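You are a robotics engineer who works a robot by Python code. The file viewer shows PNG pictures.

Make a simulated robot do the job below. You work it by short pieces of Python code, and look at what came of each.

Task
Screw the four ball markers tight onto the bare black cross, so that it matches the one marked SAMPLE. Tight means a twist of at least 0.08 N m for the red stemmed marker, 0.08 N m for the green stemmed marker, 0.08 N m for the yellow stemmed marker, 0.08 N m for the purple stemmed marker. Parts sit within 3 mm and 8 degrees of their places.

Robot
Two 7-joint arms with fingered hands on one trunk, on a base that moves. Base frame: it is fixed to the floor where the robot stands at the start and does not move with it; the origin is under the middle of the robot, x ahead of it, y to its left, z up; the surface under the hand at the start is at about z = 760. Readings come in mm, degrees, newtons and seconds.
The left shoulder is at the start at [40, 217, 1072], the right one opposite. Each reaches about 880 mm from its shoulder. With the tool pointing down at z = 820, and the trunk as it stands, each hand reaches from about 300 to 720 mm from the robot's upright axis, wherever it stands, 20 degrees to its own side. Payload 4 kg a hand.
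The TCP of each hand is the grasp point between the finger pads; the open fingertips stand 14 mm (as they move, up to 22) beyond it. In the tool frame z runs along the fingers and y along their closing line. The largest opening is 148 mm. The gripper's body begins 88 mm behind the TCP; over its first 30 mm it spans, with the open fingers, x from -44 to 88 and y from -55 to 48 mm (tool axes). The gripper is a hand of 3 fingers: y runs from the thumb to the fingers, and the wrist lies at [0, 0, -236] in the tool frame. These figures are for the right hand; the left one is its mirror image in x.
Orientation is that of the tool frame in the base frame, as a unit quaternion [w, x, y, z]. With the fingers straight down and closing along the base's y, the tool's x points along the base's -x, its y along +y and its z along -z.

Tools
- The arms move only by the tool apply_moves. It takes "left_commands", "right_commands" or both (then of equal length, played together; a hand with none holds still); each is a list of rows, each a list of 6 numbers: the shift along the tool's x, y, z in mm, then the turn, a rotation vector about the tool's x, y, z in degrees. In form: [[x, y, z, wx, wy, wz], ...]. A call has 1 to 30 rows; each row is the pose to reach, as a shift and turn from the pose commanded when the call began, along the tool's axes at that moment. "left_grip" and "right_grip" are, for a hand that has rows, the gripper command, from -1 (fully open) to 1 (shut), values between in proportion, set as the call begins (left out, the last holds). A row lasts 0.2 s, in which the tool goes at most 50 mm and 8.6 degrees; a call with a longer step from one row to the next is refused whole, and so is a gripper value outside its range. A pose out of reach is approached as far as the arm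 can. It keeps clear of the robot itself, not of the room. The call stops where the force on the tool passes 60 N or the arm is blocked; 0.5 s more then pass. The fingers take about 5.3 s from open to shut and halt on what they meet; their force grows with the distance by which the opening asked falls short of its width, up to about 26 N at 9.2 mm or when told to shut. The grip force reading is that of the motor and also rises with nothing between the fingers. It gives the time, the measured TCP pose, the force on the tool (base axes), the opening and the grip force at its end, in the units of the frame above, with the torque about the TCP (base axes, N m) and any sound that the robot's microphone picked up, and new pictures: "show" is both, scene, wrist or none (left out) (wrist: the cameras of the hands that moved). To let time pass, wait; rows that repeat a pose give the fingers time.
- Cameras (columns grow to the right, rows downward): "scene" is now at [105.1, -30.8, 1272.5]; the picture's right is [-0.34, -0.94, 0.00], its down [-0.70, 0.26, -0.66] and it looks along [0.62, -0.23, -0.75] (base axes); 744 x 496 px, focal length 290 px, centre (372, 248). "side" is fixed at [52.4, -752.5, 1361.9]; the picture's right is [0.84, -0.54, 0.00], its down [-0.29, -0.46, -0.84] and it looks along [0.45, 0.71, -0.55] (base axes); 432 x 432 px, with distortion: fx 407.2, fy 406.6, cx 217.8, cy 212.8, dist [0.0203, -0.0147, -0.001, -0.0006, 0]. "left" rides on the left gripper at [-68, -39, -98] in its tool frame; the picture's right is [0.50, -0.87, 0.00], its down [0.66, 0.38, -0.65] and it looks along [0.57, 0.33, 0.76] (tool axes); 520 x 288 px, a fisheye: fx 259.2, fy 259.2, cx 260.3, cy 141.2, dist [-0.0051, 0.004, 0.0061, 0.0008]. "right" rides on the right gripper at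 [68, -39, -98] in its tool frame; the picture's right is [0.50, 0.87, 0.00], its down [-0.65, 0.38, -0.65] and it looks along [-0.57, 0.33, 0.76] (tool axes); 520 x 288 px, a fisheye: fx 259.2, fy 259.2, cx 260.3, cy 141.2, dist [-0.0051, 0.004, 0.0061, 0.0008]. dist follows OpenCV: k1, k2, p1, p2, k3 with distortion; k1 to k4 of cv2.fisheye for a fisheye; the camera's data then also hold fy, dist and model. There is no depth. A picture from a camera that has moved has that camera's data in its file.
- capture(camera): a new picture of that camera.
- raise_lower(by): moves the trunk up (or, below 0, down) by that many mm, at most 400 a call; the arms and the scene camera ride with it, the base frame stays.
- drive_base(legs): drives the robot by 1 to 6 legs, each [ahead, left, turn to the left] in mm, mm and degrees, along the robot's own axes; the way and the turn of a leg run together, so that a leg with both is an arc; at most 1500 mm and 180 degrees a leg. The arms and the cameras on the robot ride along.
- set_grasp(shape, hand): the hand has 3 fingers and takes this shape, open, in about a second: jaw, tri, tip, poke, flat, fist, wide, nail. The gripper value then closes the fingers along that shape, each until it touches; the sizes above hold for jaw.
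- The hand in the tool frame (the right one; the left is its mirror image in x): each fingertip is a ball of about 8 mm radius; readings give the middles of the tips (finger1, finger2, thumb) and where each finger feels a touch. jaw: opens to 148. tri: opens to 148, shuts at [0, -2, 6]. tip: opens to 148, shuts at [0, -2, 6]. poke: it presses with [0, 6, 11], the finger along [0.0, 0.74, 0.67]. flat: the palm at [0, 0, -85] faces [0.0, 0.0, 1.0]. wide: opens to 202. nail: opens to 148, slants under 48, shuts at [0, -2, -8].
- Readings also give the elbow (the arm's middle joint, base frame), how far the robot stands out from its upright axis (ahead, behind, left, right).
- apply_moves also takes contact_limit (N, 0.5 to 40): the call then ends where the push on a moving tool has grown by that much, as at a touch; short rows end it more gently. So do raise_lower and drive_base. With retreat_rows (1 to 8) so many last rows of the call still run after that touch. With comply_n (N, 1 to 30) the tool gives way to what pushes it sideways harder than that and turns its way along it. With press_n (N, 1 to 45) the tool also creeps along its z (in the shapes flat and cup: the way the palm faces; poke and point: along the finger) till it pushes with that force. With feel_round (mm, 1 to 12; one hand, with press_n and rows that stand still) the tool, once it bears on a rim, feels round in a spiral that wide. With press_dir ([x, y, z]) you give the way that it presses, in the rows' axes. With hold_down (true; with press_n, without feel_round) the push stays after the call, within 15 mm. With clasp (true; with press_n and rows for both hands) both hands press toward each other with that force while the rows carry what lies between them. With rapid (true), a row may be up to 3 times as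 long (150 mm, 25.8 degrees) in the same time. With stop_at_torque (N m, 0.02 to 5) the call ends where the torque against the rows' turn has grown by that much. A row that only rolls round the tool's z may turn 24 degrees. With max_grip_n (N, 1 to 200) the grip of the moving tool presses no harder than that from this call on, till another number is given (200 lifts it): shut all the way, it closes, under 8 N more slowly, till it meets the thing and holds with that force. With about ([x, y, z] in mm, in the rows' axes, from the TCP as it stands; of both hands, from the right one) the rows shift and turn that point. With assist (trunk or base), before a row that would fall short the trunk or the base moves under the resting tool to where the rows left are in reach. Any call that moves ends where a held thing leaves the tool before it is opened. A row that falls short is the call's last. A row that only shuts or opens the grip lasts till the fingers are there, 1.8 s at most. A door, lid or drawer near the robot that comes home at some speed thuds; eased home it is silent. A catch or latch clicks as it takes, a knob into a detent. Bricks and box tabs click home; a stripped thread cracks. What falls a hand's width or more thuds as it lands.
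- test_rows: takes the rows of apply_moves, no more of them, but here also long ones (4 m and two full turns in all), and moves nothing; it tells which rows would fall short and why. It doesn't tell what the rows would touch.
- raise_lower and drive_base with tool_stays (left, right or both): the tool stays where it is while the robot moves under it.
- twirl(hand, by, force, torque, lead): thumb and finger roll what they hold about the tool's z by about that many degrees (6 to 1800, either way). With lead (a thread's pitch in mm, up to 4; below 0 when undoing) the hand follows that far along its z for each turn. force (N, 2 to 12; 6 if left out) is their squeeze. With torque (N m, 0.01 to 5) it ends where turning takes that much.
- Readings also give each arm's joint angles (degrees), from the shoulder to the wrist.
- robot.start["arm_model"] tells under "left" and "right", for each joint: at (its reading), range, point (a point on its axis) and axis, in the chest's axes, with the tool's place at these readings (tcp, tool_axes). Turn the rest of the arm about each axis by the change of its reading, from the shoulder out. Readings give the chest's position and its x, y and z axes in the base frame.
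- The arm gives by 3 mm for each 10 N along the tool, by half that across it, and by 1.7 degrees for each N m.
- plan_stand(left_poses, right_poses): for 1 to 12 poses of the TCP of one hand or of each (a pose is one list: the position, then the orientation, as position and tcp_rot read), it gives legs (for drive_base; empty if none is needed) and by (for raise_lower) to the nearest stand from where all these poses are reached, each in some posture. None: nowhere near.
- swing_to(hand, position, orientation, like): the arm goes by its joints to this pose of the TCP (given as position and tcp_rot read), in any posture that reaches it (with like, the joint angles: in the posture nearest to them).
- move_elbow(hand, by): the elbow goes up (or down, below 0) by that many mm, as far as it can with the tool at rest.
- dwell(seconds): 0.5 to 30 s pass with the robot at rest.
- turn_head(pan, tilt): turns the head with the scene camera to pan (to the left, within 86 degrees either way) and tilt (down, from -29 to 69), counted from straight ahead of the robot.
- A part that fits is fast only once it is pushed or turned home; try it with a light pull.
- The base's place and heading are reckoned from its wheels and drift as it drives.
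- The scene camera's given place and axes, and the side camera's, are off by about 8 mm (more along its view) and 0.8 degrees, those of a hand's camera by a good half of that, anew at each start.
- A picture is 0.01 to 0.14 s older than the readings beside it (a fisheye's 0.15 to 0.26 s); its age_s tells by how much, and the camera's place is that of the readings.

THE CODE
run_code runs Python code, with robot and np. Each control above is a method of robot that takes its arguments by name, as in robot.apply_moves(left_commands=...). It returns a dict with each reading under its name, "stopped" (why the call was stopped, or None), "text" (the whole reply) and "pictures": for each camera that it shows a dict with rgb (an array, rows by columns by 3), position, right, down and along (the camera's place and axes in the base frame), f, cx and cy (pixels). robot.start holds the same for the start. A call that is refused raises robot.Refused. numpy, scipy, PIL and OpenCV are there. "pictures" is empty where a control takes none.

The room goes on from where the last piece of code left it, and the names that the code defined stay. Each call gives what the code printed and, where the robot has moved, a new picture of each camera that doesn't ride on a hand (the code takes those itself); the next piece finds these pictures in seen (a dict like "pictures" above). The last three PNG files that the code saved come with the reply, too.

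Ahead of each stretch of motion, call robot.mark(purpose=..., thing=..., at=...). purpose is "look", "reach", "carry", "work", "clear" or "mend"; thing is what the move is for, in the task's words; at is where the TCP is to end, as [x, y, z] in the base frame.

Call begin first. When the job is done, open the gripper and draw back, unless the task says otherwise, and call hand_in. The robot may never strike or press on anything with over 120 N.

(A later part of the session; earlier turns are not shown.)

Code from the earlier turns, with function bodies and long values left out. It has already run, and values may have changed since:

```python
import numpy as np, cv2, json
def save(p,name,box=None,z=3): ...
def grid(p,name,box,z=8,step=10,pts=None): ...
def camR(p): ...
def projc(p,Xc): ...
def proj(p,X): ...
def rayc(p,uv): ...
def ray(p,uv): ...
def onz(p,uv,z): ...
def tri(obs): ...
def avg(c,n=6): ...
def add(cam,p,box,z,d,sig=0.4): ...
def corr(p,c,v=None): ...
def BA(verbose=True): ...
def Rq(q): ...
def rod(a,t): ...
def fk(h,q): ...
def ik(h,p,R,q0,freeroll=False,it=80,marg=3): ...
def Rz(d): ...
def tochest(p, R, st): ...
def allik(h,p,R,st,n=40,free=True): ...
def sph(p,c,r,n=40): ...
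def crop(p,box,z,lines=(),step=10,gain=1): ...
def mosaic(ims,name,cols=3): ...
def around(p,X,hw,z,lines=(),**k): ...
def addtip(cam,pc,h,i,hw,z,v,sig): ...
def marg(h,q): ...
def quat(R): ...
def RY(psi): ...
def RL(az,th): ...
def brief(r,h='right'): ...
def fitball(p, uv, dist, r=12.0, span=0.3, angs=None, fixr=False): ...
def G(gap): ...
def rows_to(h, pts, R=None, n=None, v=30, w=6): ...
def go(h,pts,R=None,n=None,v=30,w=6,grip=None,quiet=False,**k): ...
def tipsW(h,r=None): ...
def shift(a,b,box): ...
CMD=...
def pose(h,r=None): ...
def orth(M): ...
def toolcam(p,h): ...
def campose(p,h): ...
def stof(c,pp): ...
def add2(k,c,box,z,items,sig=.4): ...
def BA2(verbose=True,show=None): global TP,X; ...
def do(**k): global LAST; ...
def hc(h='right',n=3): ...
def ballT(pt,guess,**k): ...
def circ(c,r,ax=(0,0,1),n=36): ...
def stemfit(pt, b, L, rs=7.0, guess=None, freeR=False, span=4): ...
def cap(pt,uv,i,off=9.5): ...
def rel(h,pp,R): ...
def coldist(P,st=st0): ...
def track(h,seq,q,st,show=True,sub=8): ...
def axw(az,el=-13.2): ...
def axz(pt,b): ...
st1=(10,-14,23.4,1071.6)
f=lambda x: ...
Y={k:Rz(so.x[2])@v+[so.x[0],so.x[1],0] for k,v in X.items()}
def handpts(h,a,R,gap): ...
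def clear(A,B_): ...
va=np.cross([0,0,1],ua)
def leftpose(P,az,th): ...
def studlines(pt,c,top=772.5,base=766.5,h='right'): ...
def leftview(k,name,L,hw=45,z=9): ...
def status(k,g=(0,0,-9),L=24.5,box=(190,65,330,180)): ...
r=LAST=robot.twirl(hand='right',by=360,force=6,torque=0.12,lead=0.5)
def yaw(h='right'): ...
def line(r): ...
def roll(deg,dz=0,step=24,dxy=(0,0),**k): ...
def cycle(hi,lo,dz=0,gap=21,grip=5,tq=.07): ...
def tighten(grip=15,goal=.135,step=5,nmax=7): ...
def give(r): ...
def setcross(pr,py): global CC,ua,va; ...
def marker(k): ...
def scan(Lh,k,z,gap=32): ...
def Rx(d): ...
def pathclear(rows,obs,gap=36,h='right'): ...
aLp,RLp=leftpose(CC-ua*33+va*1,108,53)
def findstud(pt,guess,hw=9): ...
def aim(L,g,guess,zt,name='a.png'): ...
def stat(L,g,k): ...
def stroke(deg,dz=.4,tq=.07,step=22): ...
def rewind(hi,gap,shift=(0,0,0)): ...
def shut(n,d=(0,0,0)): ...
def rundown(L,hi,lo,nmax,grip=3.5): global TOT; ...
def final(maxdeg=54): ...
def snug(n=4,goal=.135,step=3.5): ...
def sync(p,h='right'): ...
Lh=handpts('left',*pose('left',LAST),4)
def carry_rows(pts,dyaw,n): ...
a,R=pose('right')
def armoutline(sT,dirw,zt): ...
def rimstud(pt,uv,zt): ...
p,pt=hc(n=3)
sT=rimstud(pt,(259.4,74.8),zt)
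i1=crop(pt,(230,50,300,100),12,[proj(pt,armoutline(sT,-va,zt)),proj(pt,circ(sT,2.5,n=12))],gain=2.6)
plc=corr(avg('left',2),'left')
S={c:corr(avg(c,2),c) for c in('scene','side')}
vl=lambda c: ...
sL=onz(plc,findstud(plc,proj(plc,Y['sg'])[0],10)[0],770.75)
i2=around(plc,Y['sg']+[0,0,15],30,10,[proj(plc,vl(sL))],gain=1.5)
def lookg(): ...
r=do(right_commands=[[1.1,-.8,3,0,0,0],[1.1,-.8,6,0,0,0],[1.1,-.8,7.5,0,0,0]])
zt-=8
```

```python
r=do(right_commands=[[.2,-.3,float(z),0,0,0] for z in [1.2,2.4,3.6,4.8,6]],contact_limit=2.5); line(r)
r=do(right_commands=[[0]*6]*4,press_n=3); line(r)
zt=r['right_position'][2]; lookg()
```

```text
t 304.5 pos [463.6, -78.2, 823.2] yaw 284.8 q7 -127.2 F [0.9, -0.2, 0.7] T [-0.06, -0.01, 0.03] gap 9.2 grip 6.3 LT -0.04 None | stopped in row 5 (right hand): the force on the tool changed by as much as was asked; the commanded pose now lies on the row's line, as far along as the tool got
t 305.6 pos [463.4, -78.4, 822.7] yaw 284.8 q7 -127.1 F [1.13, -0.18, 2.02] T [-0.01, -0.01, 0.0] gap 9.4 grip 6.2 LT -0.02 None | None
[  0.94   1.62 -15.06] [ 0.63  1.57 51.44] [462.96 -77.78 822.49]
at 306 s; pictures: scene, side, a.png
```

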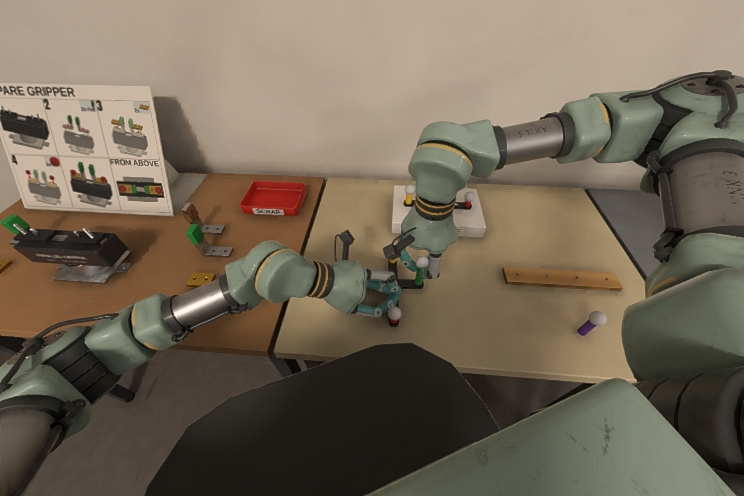

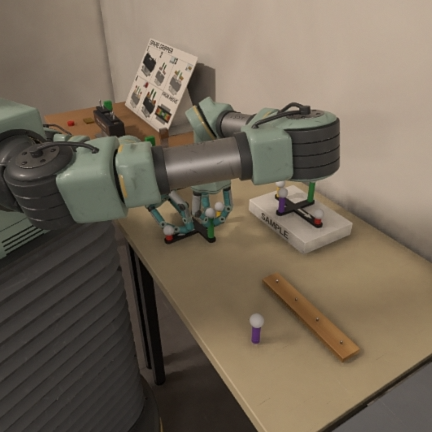

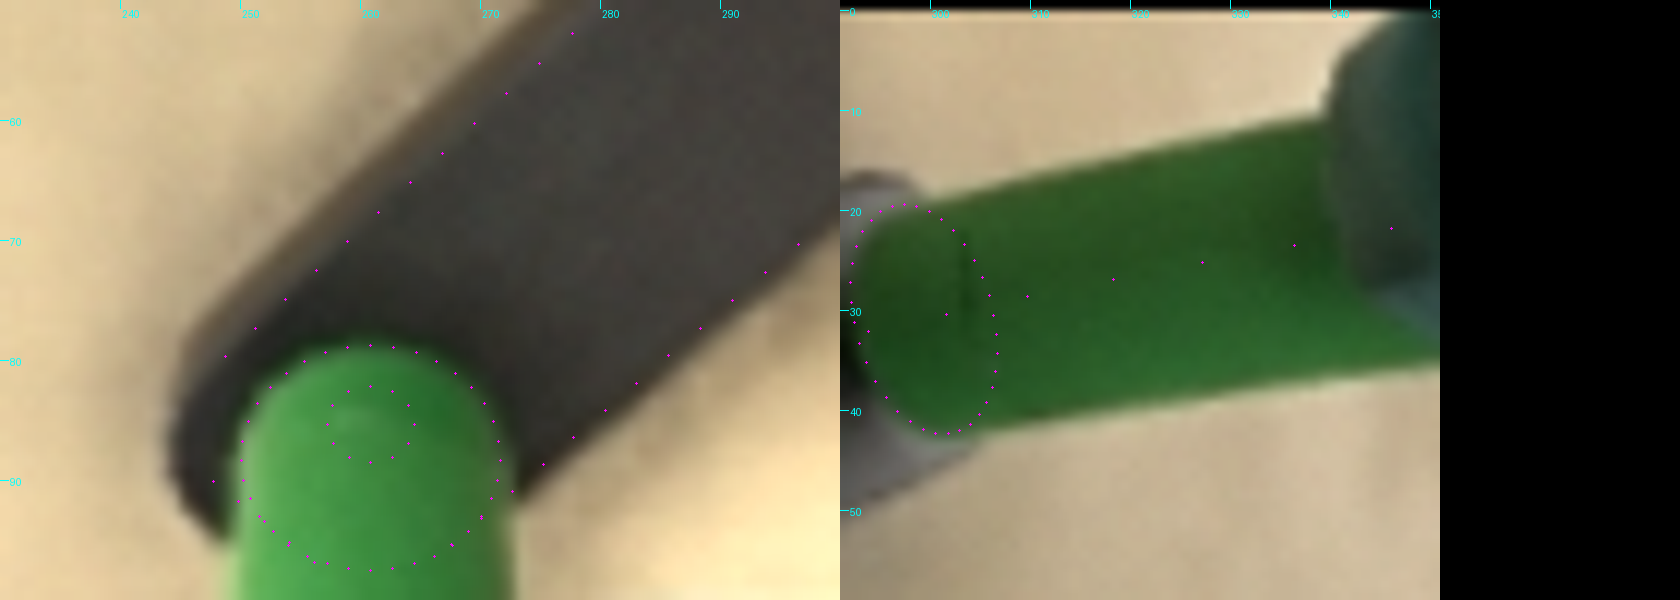

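```python
robot.mark(purpose='work',thing='green stemmed marker',at=[464,-76,842])
def firststroke(c,deg):
    c=np.r_[c[:2],0]; ws=[5,15,30]+list(np.linspace(50,deg,int(np.ceil((deg-50)/22))+1))
    return do(right_commands=[[*map(float,(c-Rz(w)@c)),0,0,float(w)] for w in ws],press_n=2.5,stop_at_torque=.08)
r=firststroke([.5,1.1],260); line(r); give(r); TOT=260
assert not r['stopped']
i1=stat(66.5,[0,0,-15],'g')
p,pt=hc(n=1); b,E=ballT(pt,[0,0,-15],span=.2); b=axz(pt,b); a,R=pose('right')
r=rewind(285,33,R@np.array([b[0]*.7,b[1]*.7,b[2]+.7-8])); line(r)
i2=stat(66.5,[0,0,8],'g'); mosaic(i1+i2,'a.png',2)
```

```text
t 309.7 pos [464.8, -77.8, 822.7] yaw 24.8 q7 112.5 F [0.8, -1.2, 3.3] T [-0.01, -0.02, 0.03] gap 9.6 grip 6.0 LT -0.01 None | None
    side give [ 1.7  1.5 -0.2] touch [[5.8, 6.0, 5.5], [-6.7, 4.2, 5.9], [0.2, -6.2, 5.3]] left F [-1.1, -0.4, 9.7]
ball [  0.06   1.6  -15.  ] [  0.71   1.23 -15.76] foot [ 0.34  1.37 50.74] tcp [464.54 -76.82 821.78] foot z 771.04
t 315.8 pos [463.8, -75.7, 844.3] yaw 285.3 q7 -129.7 F [0.1, 1.2, 0.2] T [-0.03, 0.01, 0.0] gap 30.4 grip 0.1 LT -0.04 None | None
ball [-0.56  0.9   7.63] [0.25 0.45 6.45] foot [-0.31  0.2  72.95] tcp [464.89 -75.79 844.84] foot z 771.89
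at 316 s; pictures: scene, side, a.png
```

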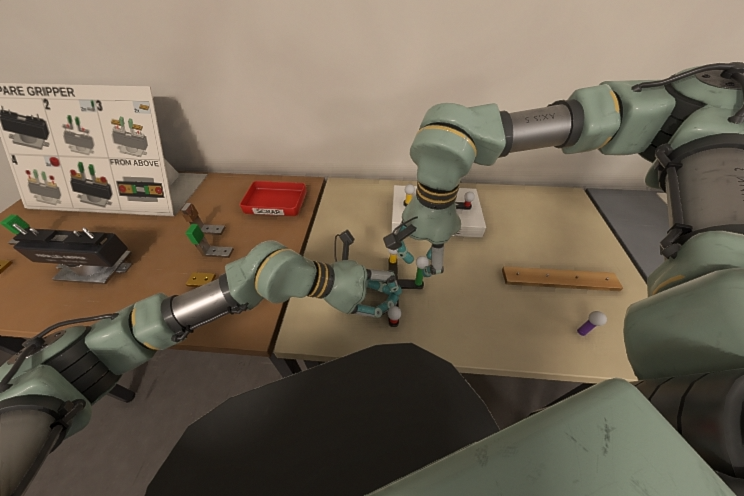

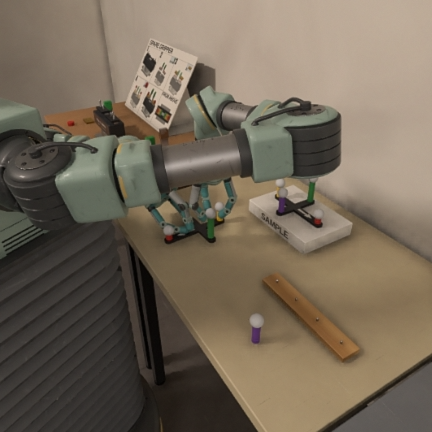

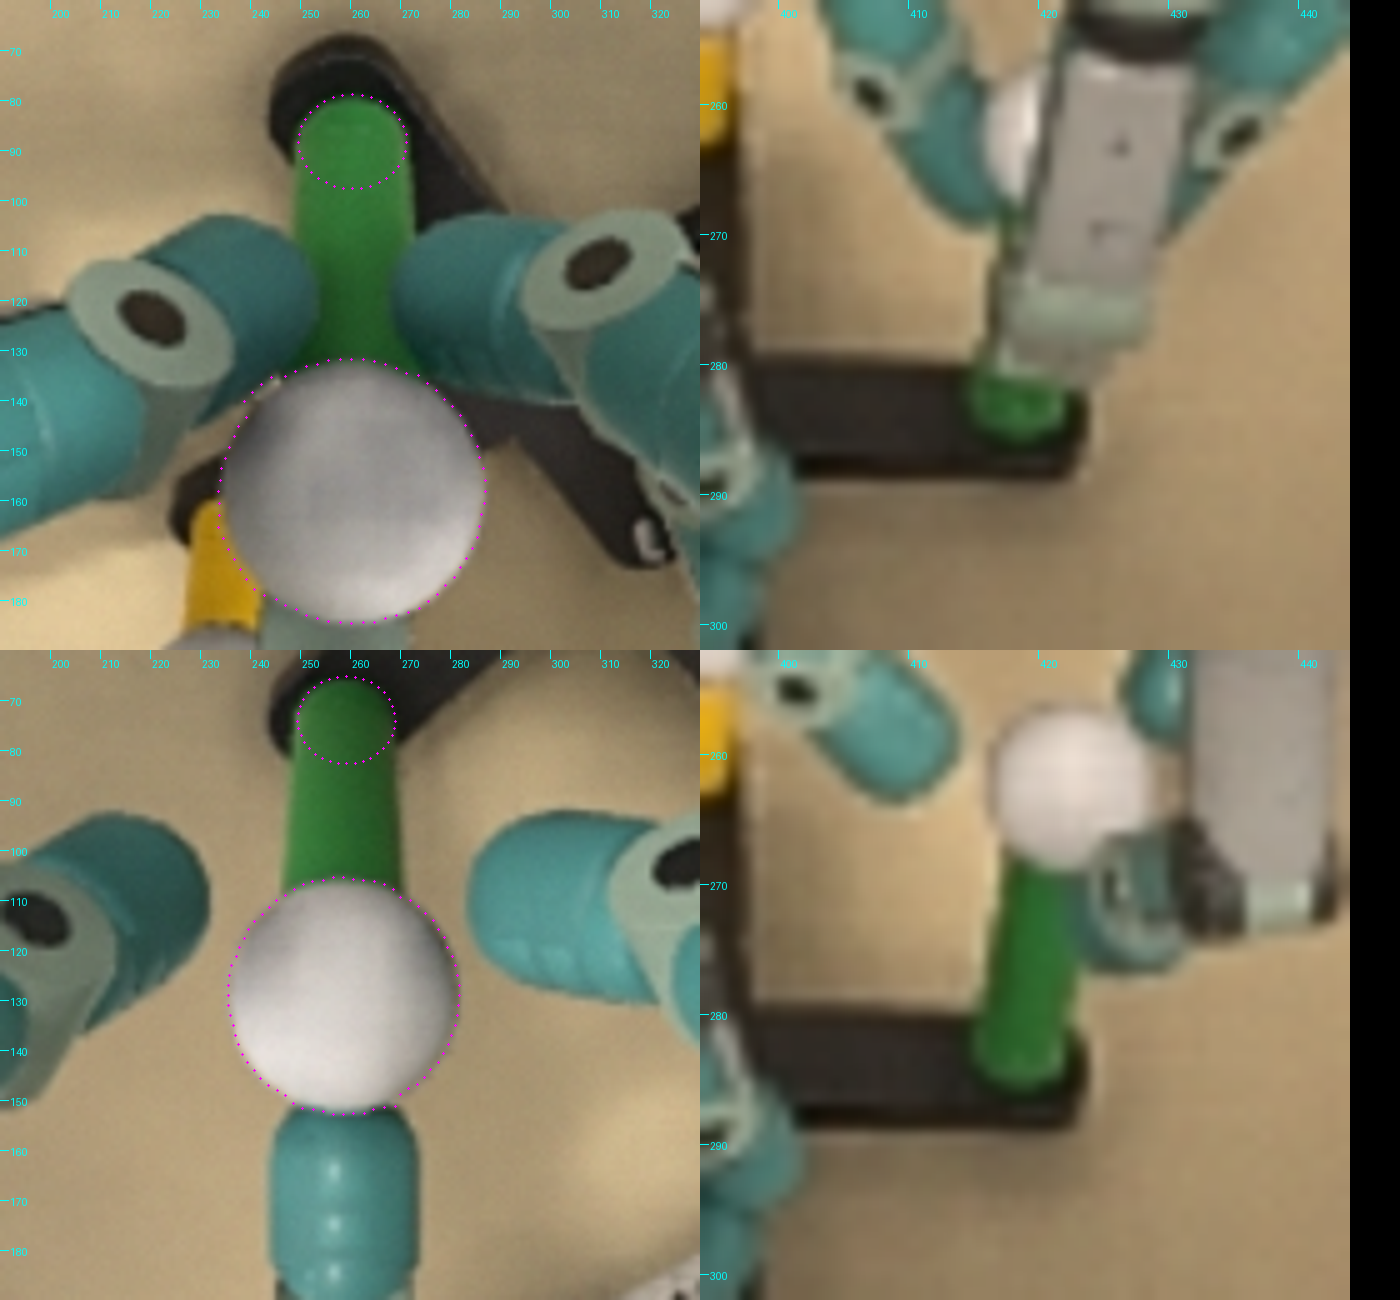

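```python
def rundown(L,hi,lo,nmax,grip=3.5,gap=34):
    global TOT
    ims=[]
    for i in range(nmax):
        if abs((yaw()-hi+180)%360-180)>5: rewind(hi,gap)
        p,pt=hc(n=1); b,E=ballT(pt,[0,0,8],span=.25); print('  ball',b)
        ims.append(crop(pt,(225,40,295,125),6,gain=1.8))
        assert np.linalg.norm(b-[0,0,8])<4.5
        e=b-[-.3,.7,8]; k=.5 if np.linalg.norm(e[:2])>1.8 else 0
        shut(grip,e*[k,k,.5])
        y0=yaw(); r=stroke(hi-lo,dz=(hi-lo)*.75/360); TOT+=(y0-yaw())%360; line(r); print('  total',round(TOT))
        if r['stopped'] or r['right_ft_torque'][2]>.075: break
    return ims
ims=rundown(66.5,285,25,5); mosaic(ims,'a.png'); give(LAST)
```

```text
ball [-0.32  0.59  7.43]
t 323.0 pos [464.3, -76.6, 844.2] yaw 25.1 q7 112.1 F [1.7, -0.3, 0.2] T [-0.01, -0.02, 0.03] gap 20.8 grip 3.4 LT -0.09 None | None
  total 520
  ball [-0.53  0.56  9.42]
t 332.1 pos [463.7, -77.1, 842.8] yaw 25.1 q7 112.3 F [0.4, 1.0, 1.7] T [-0.02, 0.01, 0.03] gap 20.4 grip 2.9 LT -0.03 None | None
  total 780
  ball [-0.79  1.27  7.25]
t 340.6 pos [462.8, -76.6, 842.3] yaw 24.7 q7 112.7 F [1.1, -1.9, 0.0] T [-0.03, -0.05, 0.05] gap 20.6 grip 3.3 LT 0.0 None | None
  total 1040
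  ball [-0.19  0.77  7.84]
t 348.9 pos [463.0, -75.1, 842.7] yaw 25.2 q7 112.6 F [-0.9, 0.5, -0.3] T [0.0, 0.0, 0.03] gap 22.1 grip 3.8 LT 0.01 None | None
  total 1300
  ball [-0.89  1.38  6.84]
t 357.7 pos [464.5, -77.2, 843.1] yaw 25.2 q7 112.4 F [0.6, 1.2, 1.7] T [0.02, 0.01, 0.07] gap 24.9 grip 3.7 LT -0.01 None | None
  total 1560
    side give [-1.2 -0.6 -0.4] touch [[11.3, 5.8, 6.1], [-9.9, 6.7, 6.0], [0.3, -11.9, 5.9]] left F [-0.9, -0.9, 9.1]
at 358 s; pictures: scene, side, a.png
```

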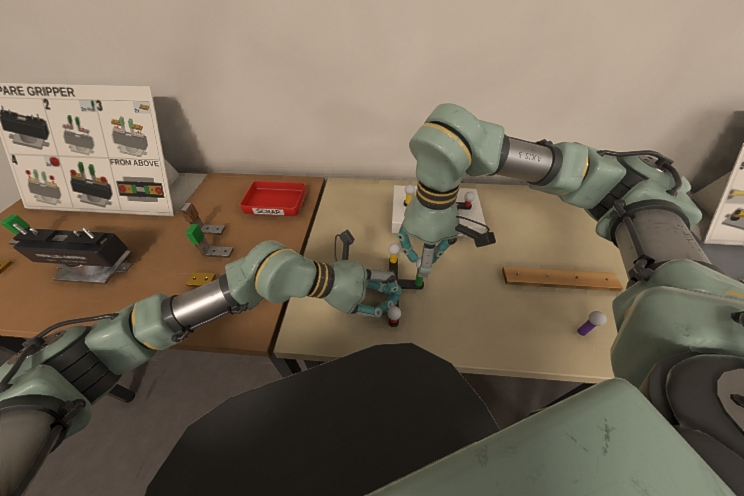

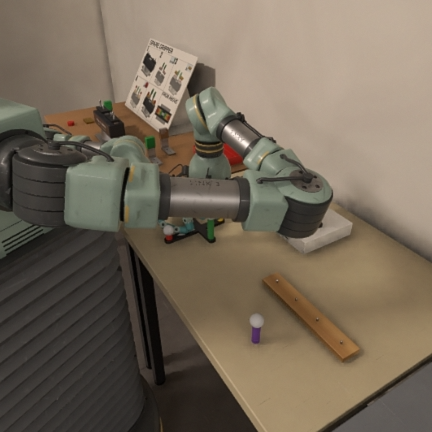

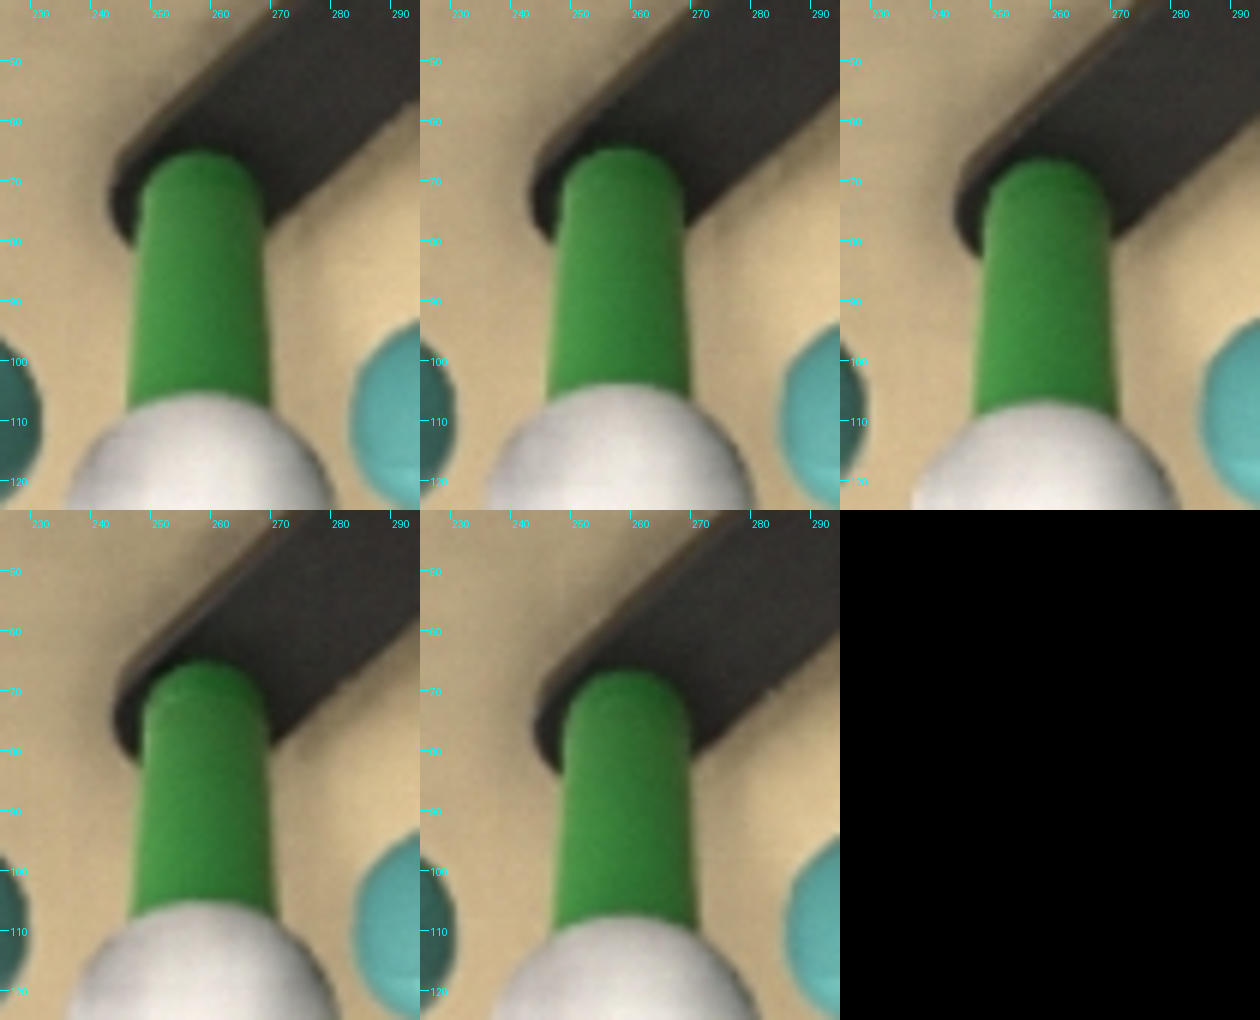

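```python
def final(maxdeg=30):
    r=shut(9); line(r); T0=r['right_ft_torque'][2]
    r=do(right_commands=[[0,0,0,0,0,float(w)] for w in np.arange(3,maxdeg+1,3)],press_n=4,stop_at_torque=float(np.clip(.135-.7*max(T0,0),.08,.135))); line(r); give(r)
    return r
r=final()
if r['stopped'] and r['right_ft_torque'][2]<.155 and not r.get('heard'): Ts=snug(3)
plc=corr(avg('left',1),'left'); around(plc,Y['sg']+[0,0,5],30,12,[],gain=1.5).save('a.png')
```

```text
t 360.5 pos [464.0, -76.8, 843.1] yaw 25.3 q7 112.4 F [0.33, -0.56, 1.46] T [-0.01, 0.03, 0.02] gap 23.5 grip 6.1 LT 0.0 None | None
t 364.8 pos [464.0, -77.3, 843.2] yaw 359.3 q7 134.7 F [1.2, 0.0, 1.3] T [0.03, -0.02, 0.15] gap 22.8 grip 8.6 LT -0.02 None | stopped in row 10 (right hand): the torque grew by the amount asked; the commanded pose is now the measured one
    side give [ 0.4  0.2 -0.3] touch [[10.8, 5.8, 5.6], [-9.6, 6.0, 6.0], [0.3, -12.0, 6.0]] left F [-0.6, -0.3, 10.0]
t 365.6 pos [465.2, -77.7, 843.5] yaw 355.8 q7 137.4 F [-2.2, 1.2, 1.4] T [0.07, 0.03, 0.19] gap 22.8 grip 9.1 LT 0.03 None | None
    [ 0.4   0.24 -0.3 ]
at 366 s; pictures: scene, side, a.png
```

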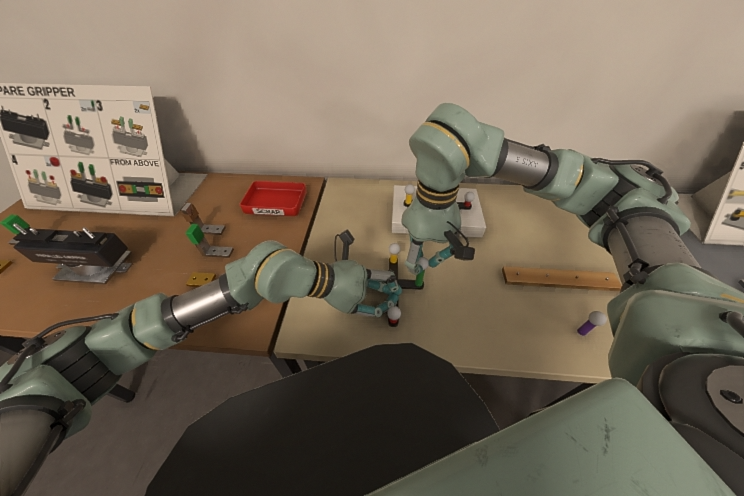

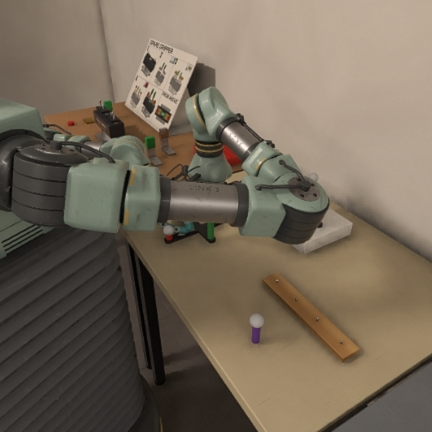

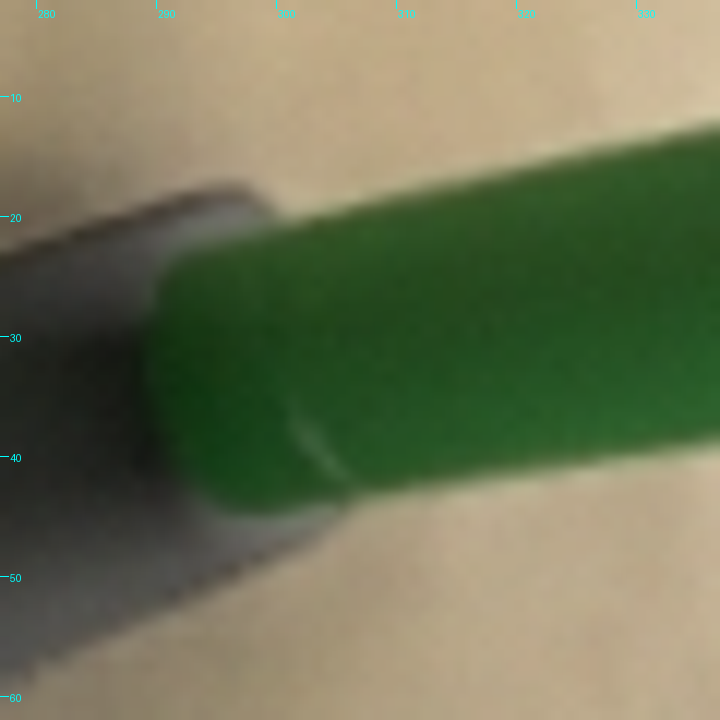

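```python
robot.mark(purpose='clear',thing='green stemmed marker',at=[464,-77,880])
r=do(right_commands=[[0]*6],right_grip=G(38)); line(r); print(r['right_joint angles'],r['right_elbow'])
setcross(np.array([378,-24.5,0.]),np.array([523,-24,0.]))
RB=np.r_[Y['sr'][:2],791.5]
for az,th,ro in [(112,58,0),(120,58,0),(120,64,0),(108,55,120),(114,55,120),(112,62,120)]:
    R=RL(az,th)@Rz(ro); a=RB-R[:,2]*26; L2=handpts('left',a,R,1)
    print(az,th,ro,'p',scan(L2,'p',828,34),'\n      stem',scan(L2,'p',808,12),min(scan(L2,'p',808,34)))
    track('left',[(a,R)],LAST['left_joint angles'],st1)
print(min(scan(marker('y'),'p',808,34)),min(scan(marker('g'),'p',808,34)))
q=track('right',[([440,-200,900],RY(40)),(Y['p']+[0,0,34],RY(90)),(Y['p']+[0,0,-12],RY(90)),([400,-250,900],RY(150)),([450,-70,925],RY(230)),(Y['sp']+[0,0,40],RY(290)),(Y['sp']+[0,0,58],RY(160)),(Y['sp']+[0,0,58],RY(30))],LAST['right_joint angles'],st1)
```

```text
t 367.1 pos [464.6, -77.5, 842.9] yaw 355.5 q7 137.6 F [-0.71, -0.07, 0.53] T [0.0, -0.01, -0.01] gap 38.1 grip 0.0 LT 0.0 None | None
[69.6, 50.6, -61.1, 126.4, -145.6, 137.8, 137.6] [456.7, -346.6, 997.0]
cross [463.   -24.21 767.  ] 0.19757087041671687 {'sr': array([378. , -24.5, 770.5]), 'sg': array([463.18, -76.21, 770.5 ]), 'sy': array([523. , -24. , 770.5]), 'sp': array([462.86,  17.79, 770.5 ])}
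112 58 0 p [27, 21, 22, 25, 16, 11, 13, 19, 27, 21, 22, 25, 16, 11, 13, 19, 8, -1, 2] 
      stem [25, 25, 25, 25, 22, 18, 19, 24, 25, 25, 25, 25, 22, 18, 19, 15, -6, -21, -15] -21
   [  54.   24.  -78.  123. -134.   54.  -14.] 0.1 elbow [170. 426. 878.] fa [228. 352. 885.] wrist [295. 181. 930.] col 109
120 58 0 p [32, 26, 26, 32, 31, 25, 24, 28, 32, 26, 26, 32, 31, 25, 24, 28, 18, 4, 1] 
      stem [33, 31, 29, 32, 36, 32, 31, 34, 33, 31, 29, 32, 36, 32, 31, 29, 7, -12, -16] -16
   [  51.   23.  -77.  128. -151.   60.   -1.] 0.0 elbow [162. 416. 859.] fa [213. 339. 872.] wrist [267. 168. 930.] col 78
120 64 0 p [34, 29, 30, 35, 38, 32, 31, 36, 34, 29, 30, 35, 38, 32, 31, 36, 29, 17, 15] 
      stem [35, 32, 31, 35, 42, 41, 40, 38, 35, 32, 31, 35, 42, 41, 40, 37, 16, 1, -1] -1
   [  45.   25.  -74.  128. -149.   52.   -4.] 0.0 elbow [133. 418. 836.] fa [190. 344. 847.] wrist [260. 179. 906.] col 77
108 55 120 p [21, 18, 18, 25, 35, 32, 25, 21, 21, 18, 18, 25, 35, 32, 25, 21, 21, 18, 18] 
      stem [20, 21, 24, 27, 35, 31, 24, 20, 20, 21, 24, 27, 35, 31, 24, 20, 20, 21, 10] 10
   [  82.   22. -108.  120. -128.   26. -109.] 0.1 elbow [ 231.  436. 1015.] fa [276. 359. 986.] wrist [312. 179. 942.] col 124
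114 55 120 p [27, 22, 21, 27, 37, 40, 32, 28, 27, 22, 21, 27, 37, 40, 32, 28, 27, 22, 21] 
      stem [26, 26, 26, 29, 36, 38, 32, 27, 26, 26, 26, 29, 36, 38, 32, 27, 26, 26, 18] 17
   [  80.   22. -107.  125. -148.   33.  -92.] 0.1 elbow [ 229.  436. 1005.] fa [268. 355. 978.] wrist [291. 171. 942.] col 101
112 62 120 p [28, 23, 25, 31, 39, 42, 35, 31, 28, 23, 25, 31, 39, 42, 35, 31, 28, 23, 25] 
      stem [27, 28, 27, 31, 39, 39, 33, 29, 27, 28, 27, 31, 39, 39, 33, 29, 27, 28, 27] 19
   [  76.   25. -107.  122. -149.   22.  -92.] 0.1 elbow [211. 448. 983.] fa [255. 371. 953.] wrist [291. 190. 914.] col 109
11 19
   [  78.   74.  -62.  134. -128.  132.   86.] 0.0 elbow [ 381. -463. 1062.] fa [ 420. -382. 1089.] wrist [ 440. -200. 1136.] col 294
   [  68.  113.  -74.  137. -117.   97.   19.] 0.0 elbow [ 168. -558. 1124.] fa [ 249. -513. 1112.] wrist [ 374. -374. 1082.] col 337
   [  68.  111.  -84.  137. -121.   88.   24.] 0.1 elbow [ 179. -558. 1116.] fa [ 257. -512. 1088.] wrist [ 374. -374. 1036.] col 322
   [  70.   86.  -53.  141. -122.  127.  -26.] 0.0 elbow [ 319. -510. 1074.] fa [ 364. -432. 1098.] wrist [ 400. -250. 1136.] col 294
   [  89.   50.  -70.  125. -129.  134.  -90.] 0.0 elbow [ 467. -337. 1080.] fa [ 482. -249. 1110.] wrist [ 450.  -70. 1161.] col 284
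   [  83.   38.  -86.  116. -132.  113. -136.] 0.0 elbow [ 488. -260. 1037.] fa [ 500. -167. 1038.] wrist [ 463.   18. 1046.] col 227
   [  69.   34.  -63.  116. -155.  142.  -26.] 0.1 elbow [ 478. -246.  973.] fa [ 493. -157.  999.] wrist [ 463.   18. 1064.] col 235
   [  66.   33.  -59.  116. -164.  151.   96.] 0.1 elbow [ 474. -240.  957.] fa [ 490. -153.  987.] wrist [ 463.   18. 1064.] col 235
at 367 s; pictures: scene, side
```

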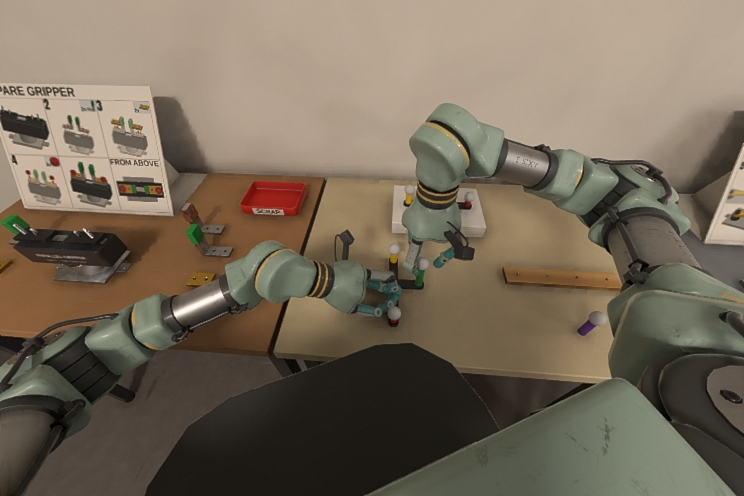

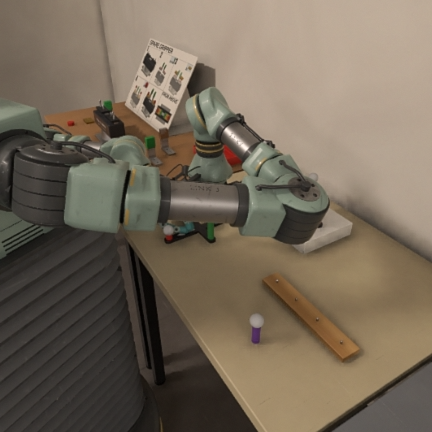

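```python
a,R=pose('right'); tg=Y['p']+[0,0,35]
rr=rows_to('right',[a+[0,0,55],[465,-240,905],tg+[8,10,45],tg],RY(90),n=17); rr.append(rr[-1])
CMD['left']=[pose('left',LAST)[0]-[0,0,4],RLp]; aL,_=pose('left')
RS=RL(114,57); aS=RB-RS[:,2]*38
rl=rows_to('left',[aL+[-2,12,28],aS+[25,12,4],aS],RS,n=9); rl=[[0]*6]*3+rl; rl+=[rl[-1]]*(len(rr)-len(rl))
c1=pathclear(rl,[marker('r'),marker('g'),marker('y')],2,'left'); c2=pathclear(rr,[marker('y'),marker('g'),Lh],38); print(c1,c2)
assert min(c1)>3 and min(c2)>3
robot.mark(purpose='reach',thing='purple stemmed marker',at=[374,-374,800])
r=do(left_commands=rl,right_commands=rr); line(r); print(r['right_joint angles'],r['left_position'],aS,r['left_elbow'],r['left_joint angles'])
p,pt=hc(n=2); b,E=ballT(pt,[0,0,35],span=.3); c,rs,E2=stemfit(pt,b,52.5,7.27); sync(p); a,R=pose('right'); print(b,axz(pt,b),c,a+R@b)
crop(pt,(150,10,370,190),5,[E,E2],gain=1.2).save('a.png')
pl,plt=hc('left',2); sync(pl,'left'); aL,RL_=pose('left')
crop(plt,(0,0,520,288),3,[sph(plt,(RB-aL)@RL_,12.5),proj(plt,(Y['sp']-aL)@RL_)],gain=1.2,step=20).save('b.png')
```

```text
[7, 7, 7, 7, 6, 6, 10, 14, 14, 12, 12, 13, 13, 13, 13, 13, 13, 13] [9, 18, 30, 42, 56, 72, 88, 106, 125, 147, 169, 191, 212, 230, 244, 252, 256, 256]
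t 371.2 pos [372.4, -373.0, 846.5] yaw 89.8 q7 15.5 F [-0.3, -0.2, -0.4] T [0.01, -0.02, -0.02] gap 38.5 grip 0.0 LT -0.03 None | None
[80.2, 112.6, -80.9, 137.9, -120.9, 105.8, 15.5] [365.6, 3.2, 812.1] [365.04   4.61 812.2 ] [169.0, 428.0, 880.7] [55.2, 25.0, -77.0, 126.9, -138.4, 57.6, -8.7]
[ 1.57  1.33 39.94] [ 0.97  1.68 41.09] [ 1.59  1.09 92.44] [ 372.43 -374.02  806.28]
at 371 s; pictures: scene, side, a.png, b.png
```

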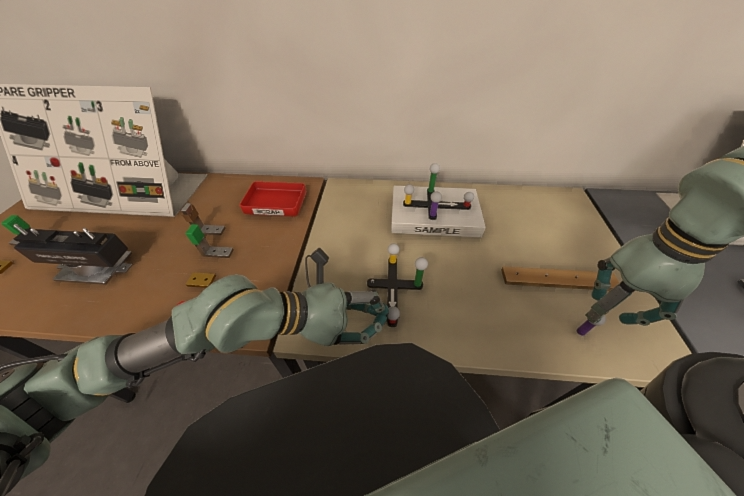

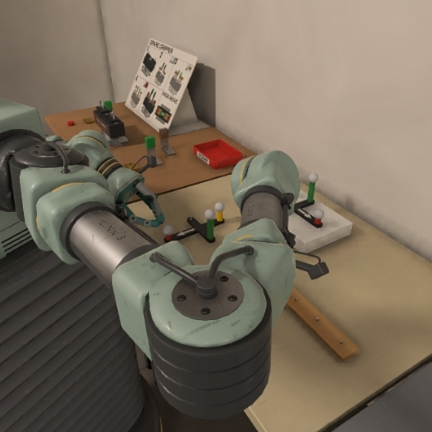

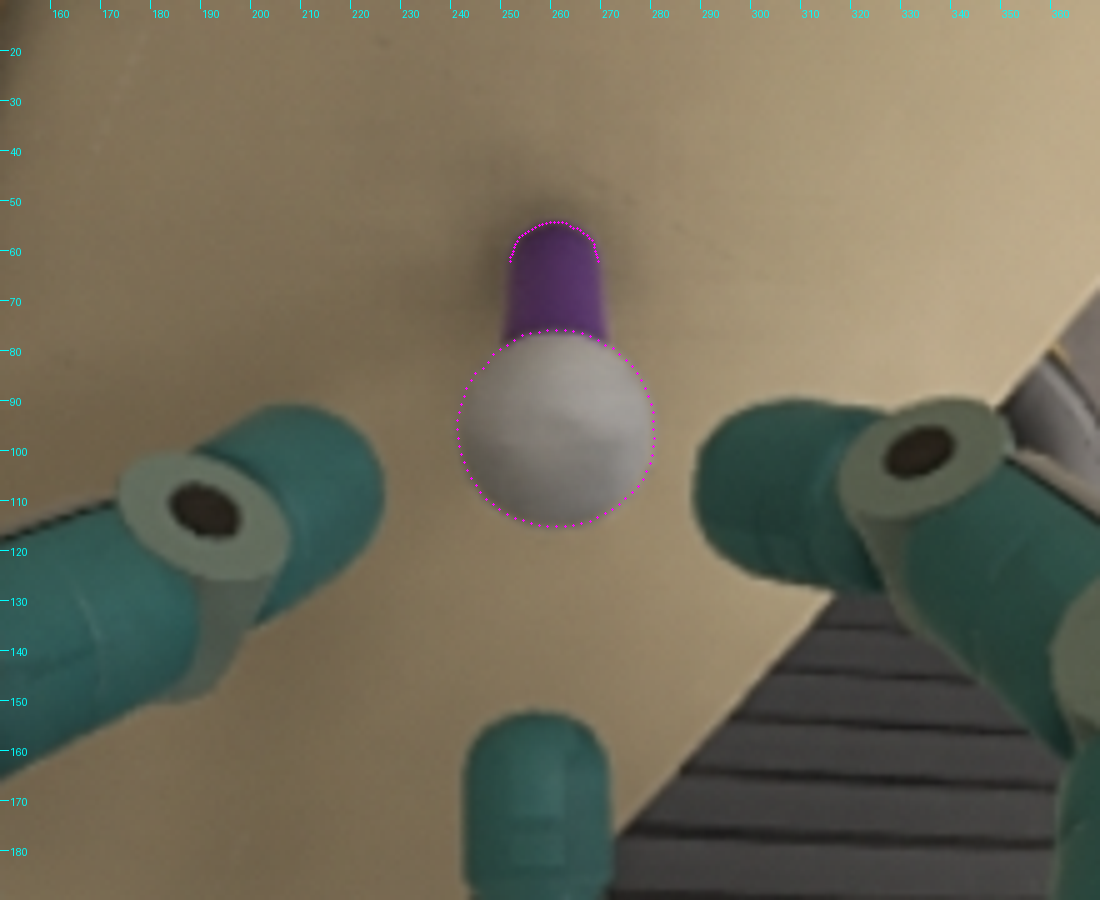

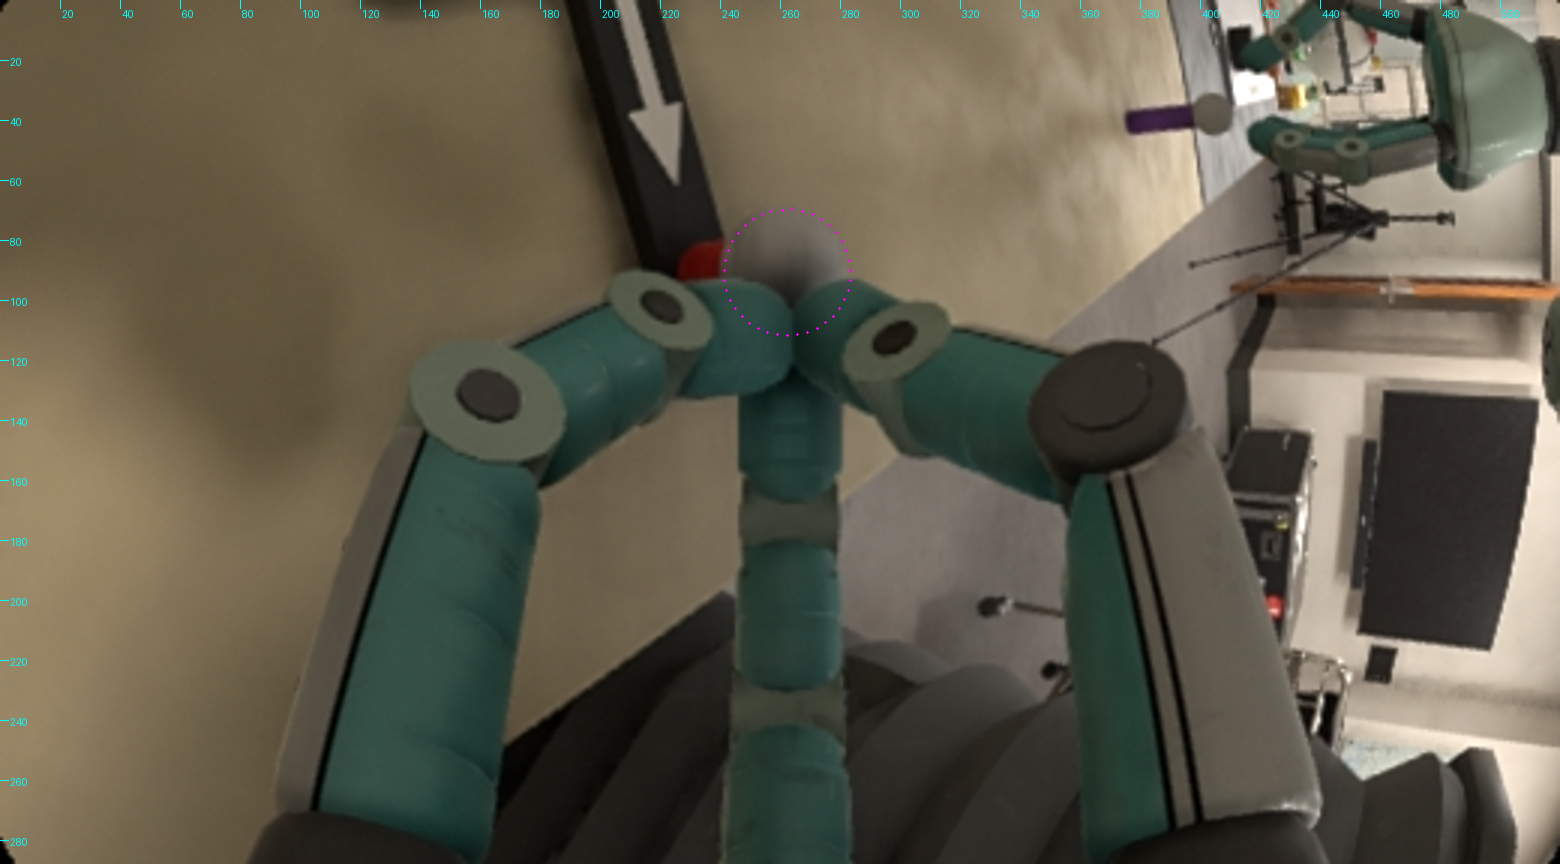

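```python
import inspect
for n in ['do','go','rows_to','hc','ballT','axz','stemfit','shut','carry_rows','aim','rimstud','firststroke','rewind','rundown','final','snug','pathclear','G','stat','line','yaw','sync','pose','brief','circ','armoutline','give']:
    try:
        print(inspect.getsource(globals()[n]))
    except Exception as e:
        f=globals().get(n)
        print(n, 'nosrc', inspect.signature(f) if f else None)
```

```text
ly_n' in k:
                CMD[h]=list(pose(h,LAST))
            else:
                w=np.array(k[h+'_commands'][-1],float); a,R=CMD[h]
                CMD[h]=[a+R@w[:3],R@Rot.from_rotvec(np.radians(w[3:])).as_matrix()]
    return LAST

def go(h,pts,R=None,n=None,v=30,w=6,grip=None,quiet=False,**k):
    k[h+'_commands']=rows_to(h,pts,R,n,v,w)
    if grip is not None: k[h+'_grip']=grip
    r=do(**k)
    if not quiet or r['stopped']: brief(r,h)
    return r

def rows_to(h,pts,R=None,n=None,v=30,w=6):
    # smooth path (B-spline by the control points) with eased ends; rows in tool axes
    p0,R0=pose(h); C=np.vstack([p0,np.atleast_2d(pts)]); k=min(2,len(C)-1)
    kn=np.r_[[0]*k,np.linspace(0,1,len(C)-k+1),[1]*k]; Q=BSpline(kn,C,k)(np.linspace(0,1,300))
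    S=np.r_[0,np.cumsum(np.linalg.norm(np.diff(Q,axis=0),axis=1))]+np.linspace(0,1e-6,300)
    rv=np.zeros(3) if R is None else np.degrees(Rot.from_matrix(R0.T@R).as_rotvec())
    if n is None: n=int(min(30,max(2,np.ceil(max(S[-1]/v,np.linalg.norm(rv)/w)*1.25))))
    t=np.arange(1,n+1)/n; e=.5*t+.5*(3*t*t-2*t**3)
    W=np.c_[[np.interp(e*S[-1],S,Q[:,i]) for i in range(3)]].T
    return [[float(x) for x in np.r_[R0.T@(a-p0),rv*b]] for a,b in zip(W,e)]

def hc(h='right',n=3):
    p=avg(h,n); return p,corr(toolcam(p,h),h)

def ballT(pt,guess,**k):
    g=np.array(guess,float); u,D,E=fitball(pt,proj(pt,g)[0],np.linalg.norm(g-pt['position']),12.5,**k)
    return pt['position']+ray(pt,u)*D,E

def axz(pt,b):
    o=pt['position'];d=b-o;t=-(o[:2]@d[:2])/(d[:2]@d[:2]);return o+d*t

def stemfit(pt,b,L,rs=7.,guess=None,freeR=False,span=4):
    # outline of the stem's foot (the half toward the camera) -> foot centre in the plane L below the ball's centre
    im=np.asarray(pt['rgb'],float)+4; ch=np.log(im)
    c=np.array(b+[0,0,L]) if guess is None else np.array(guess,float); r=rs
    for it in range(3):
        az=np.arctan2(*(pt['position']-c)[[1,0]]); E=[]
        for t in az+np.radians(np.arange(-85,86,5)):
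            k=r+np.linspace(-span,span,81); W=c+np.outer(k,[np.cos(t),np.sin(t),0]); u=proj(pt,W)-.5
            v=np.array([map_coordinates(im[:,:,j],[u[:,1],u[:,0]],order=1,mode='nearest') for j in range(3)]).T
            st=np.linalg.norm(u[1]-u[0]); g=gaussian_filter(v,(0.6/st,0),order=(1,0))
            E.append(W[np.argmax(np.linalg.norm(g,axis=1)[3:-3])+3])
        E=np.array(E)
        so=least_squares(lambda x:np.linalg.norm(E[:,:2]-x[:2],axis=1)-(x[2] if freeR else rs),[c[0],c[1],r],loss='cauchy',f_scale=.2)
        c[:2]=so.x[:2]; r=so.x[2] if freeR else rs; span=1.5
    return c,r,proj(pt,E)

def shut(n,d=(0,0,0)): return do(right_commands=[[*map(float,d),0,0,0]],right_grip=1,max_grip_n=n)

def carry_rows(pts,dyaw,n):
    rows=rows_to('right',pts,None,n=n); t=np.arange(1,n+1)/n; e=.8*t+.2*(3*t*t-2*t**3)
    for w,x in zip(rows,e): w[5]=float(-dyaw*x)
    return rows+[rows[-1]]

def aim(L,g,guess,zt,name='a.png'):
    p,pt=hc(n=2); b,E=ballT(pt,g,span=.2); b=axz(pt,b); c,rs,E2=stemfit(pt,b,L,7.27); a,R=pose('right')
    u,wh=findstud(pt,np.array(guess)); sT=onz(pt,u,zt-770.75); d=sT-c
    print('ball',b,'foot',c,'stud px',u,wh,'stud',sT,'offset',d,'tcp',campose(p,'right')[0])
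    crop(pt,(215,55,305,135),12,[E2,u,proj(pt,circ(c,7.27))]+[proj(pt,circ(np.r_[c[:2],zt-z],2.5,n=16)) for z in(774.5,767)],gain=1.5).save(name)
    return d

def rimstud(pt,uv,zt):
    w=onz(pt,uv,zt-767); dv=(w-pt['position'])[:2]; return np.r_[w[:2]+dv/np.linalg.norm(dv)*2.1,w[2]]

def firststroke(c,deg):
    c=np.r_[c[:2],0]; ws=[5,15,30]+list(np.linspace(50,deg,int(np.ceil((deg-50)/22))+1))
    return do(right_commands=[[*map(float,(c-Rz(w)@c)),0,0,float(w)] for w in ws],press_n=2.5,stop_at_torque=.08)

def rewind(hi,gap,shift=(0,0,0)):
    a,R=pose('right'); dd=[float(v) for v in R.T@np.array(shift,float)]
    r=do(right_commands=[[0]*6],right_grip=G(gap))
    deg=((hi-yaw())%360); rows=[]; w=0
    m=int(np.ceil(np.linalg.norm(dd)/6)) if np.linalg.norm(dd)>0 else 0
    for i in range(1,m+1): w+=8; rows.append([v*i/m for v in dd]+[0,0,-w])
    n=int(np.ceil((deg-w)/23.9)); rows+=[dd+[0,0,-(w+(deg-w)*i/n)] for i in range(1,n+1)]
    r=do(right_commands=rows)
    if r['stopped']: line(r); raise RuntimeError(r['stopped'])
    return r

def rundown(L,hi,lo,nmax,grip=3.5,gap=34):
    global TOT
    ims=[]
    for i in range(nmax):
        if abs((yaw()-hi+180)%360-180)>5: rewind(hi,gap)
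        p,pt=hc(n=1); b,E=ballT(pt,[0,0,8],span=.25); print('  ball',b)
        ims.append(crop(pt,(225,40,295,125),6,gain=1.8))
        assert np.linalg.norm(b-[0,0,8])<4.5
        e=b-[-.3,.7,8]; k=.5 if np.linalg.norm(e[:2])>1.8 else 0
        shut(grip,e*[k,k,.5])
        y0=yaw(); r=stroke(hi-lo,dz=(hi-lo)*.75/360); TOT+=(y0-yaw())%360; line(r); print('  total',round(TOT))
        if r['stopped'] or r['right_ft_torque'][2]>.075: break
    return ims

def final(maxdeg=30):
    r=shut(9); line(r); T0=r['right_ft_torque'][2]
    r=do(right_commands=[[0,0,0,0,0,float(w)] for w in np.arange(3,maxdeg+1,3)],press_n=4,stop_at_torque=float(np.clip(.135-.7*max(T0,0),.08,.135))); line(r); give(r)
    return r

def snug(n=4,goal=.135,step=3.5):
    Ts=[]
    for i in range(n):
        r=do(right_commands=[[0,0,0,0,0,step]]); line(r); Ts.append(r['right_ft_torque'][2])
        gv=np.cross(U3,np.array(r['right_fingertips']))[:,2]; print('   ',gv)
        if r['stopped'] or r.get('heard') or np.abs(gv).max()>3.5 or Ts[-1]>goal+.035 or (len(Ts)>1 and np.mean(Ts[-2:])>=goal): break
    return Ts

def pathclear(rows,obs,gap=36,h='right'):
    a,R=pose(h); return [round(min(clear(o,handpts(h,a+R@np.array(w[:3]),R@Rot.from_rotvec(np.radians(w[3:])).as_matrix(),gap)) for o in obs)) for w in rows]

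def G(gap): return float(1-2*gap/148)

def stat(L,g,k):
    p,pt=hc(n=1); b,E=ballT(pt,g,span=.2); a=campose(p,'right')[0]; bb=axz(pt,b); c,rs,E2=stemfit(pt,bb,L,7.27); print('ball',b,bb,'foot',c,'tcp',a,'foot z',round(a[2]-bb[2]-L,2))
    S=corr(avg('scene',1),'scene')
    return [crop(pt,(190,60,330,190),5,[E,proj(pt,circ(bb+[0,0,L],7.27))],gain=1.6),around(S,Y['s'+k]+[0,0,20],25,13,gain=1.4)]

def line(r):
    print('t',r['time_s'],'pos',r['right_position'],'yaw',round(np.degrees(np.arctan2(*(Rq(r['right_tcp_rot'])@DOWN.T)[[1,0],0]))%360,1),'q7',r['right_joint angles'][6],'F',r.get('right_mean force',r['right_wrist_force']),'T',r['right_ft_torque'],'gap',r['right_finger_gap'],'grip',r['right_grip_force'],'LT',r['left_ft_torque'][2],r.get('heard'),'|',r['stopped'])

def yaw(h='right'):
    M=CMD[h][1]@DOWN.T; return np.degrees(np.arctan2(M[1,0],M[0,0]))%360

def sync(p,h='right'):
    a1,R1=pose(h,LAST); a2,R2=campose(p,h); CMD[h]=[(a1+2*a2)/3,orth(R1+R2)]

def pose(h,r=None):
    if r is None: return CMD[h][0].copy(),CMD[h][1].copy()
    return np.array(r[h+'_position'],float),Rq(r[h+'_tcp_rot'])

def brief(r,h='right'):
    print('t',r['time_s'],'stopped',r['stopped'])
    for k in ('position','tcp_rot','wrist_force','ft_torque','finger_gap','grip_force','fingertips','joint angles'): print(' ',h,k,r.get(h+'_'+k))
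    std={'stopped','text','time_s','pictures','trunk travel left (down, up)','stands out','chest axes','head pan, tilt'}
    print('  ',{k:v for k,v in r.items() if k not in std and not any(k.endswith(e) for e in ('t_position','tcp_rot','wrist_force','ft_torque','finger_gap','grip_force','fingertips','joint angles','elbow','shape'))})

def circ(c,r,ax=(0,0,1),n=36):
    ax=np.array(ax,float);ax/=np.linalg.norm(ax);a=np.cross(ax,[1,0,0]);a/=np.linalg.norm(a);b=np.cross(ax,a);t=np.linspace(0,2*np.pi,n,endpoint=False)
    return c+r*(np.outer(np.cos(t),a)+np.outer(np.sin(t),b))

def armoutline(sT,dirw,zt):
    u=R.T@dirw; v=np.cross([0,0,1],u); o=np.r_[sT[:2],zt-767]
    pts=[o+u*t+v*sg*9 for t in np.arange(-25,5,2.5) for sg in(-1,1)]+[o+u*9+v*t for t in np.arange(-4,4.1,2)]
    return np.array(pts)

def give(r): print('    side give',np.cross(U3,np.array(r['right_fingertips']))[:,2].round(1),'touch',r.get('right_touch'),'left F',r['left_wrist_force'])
at 371 s; pictures: none, as the robot has not moved
```

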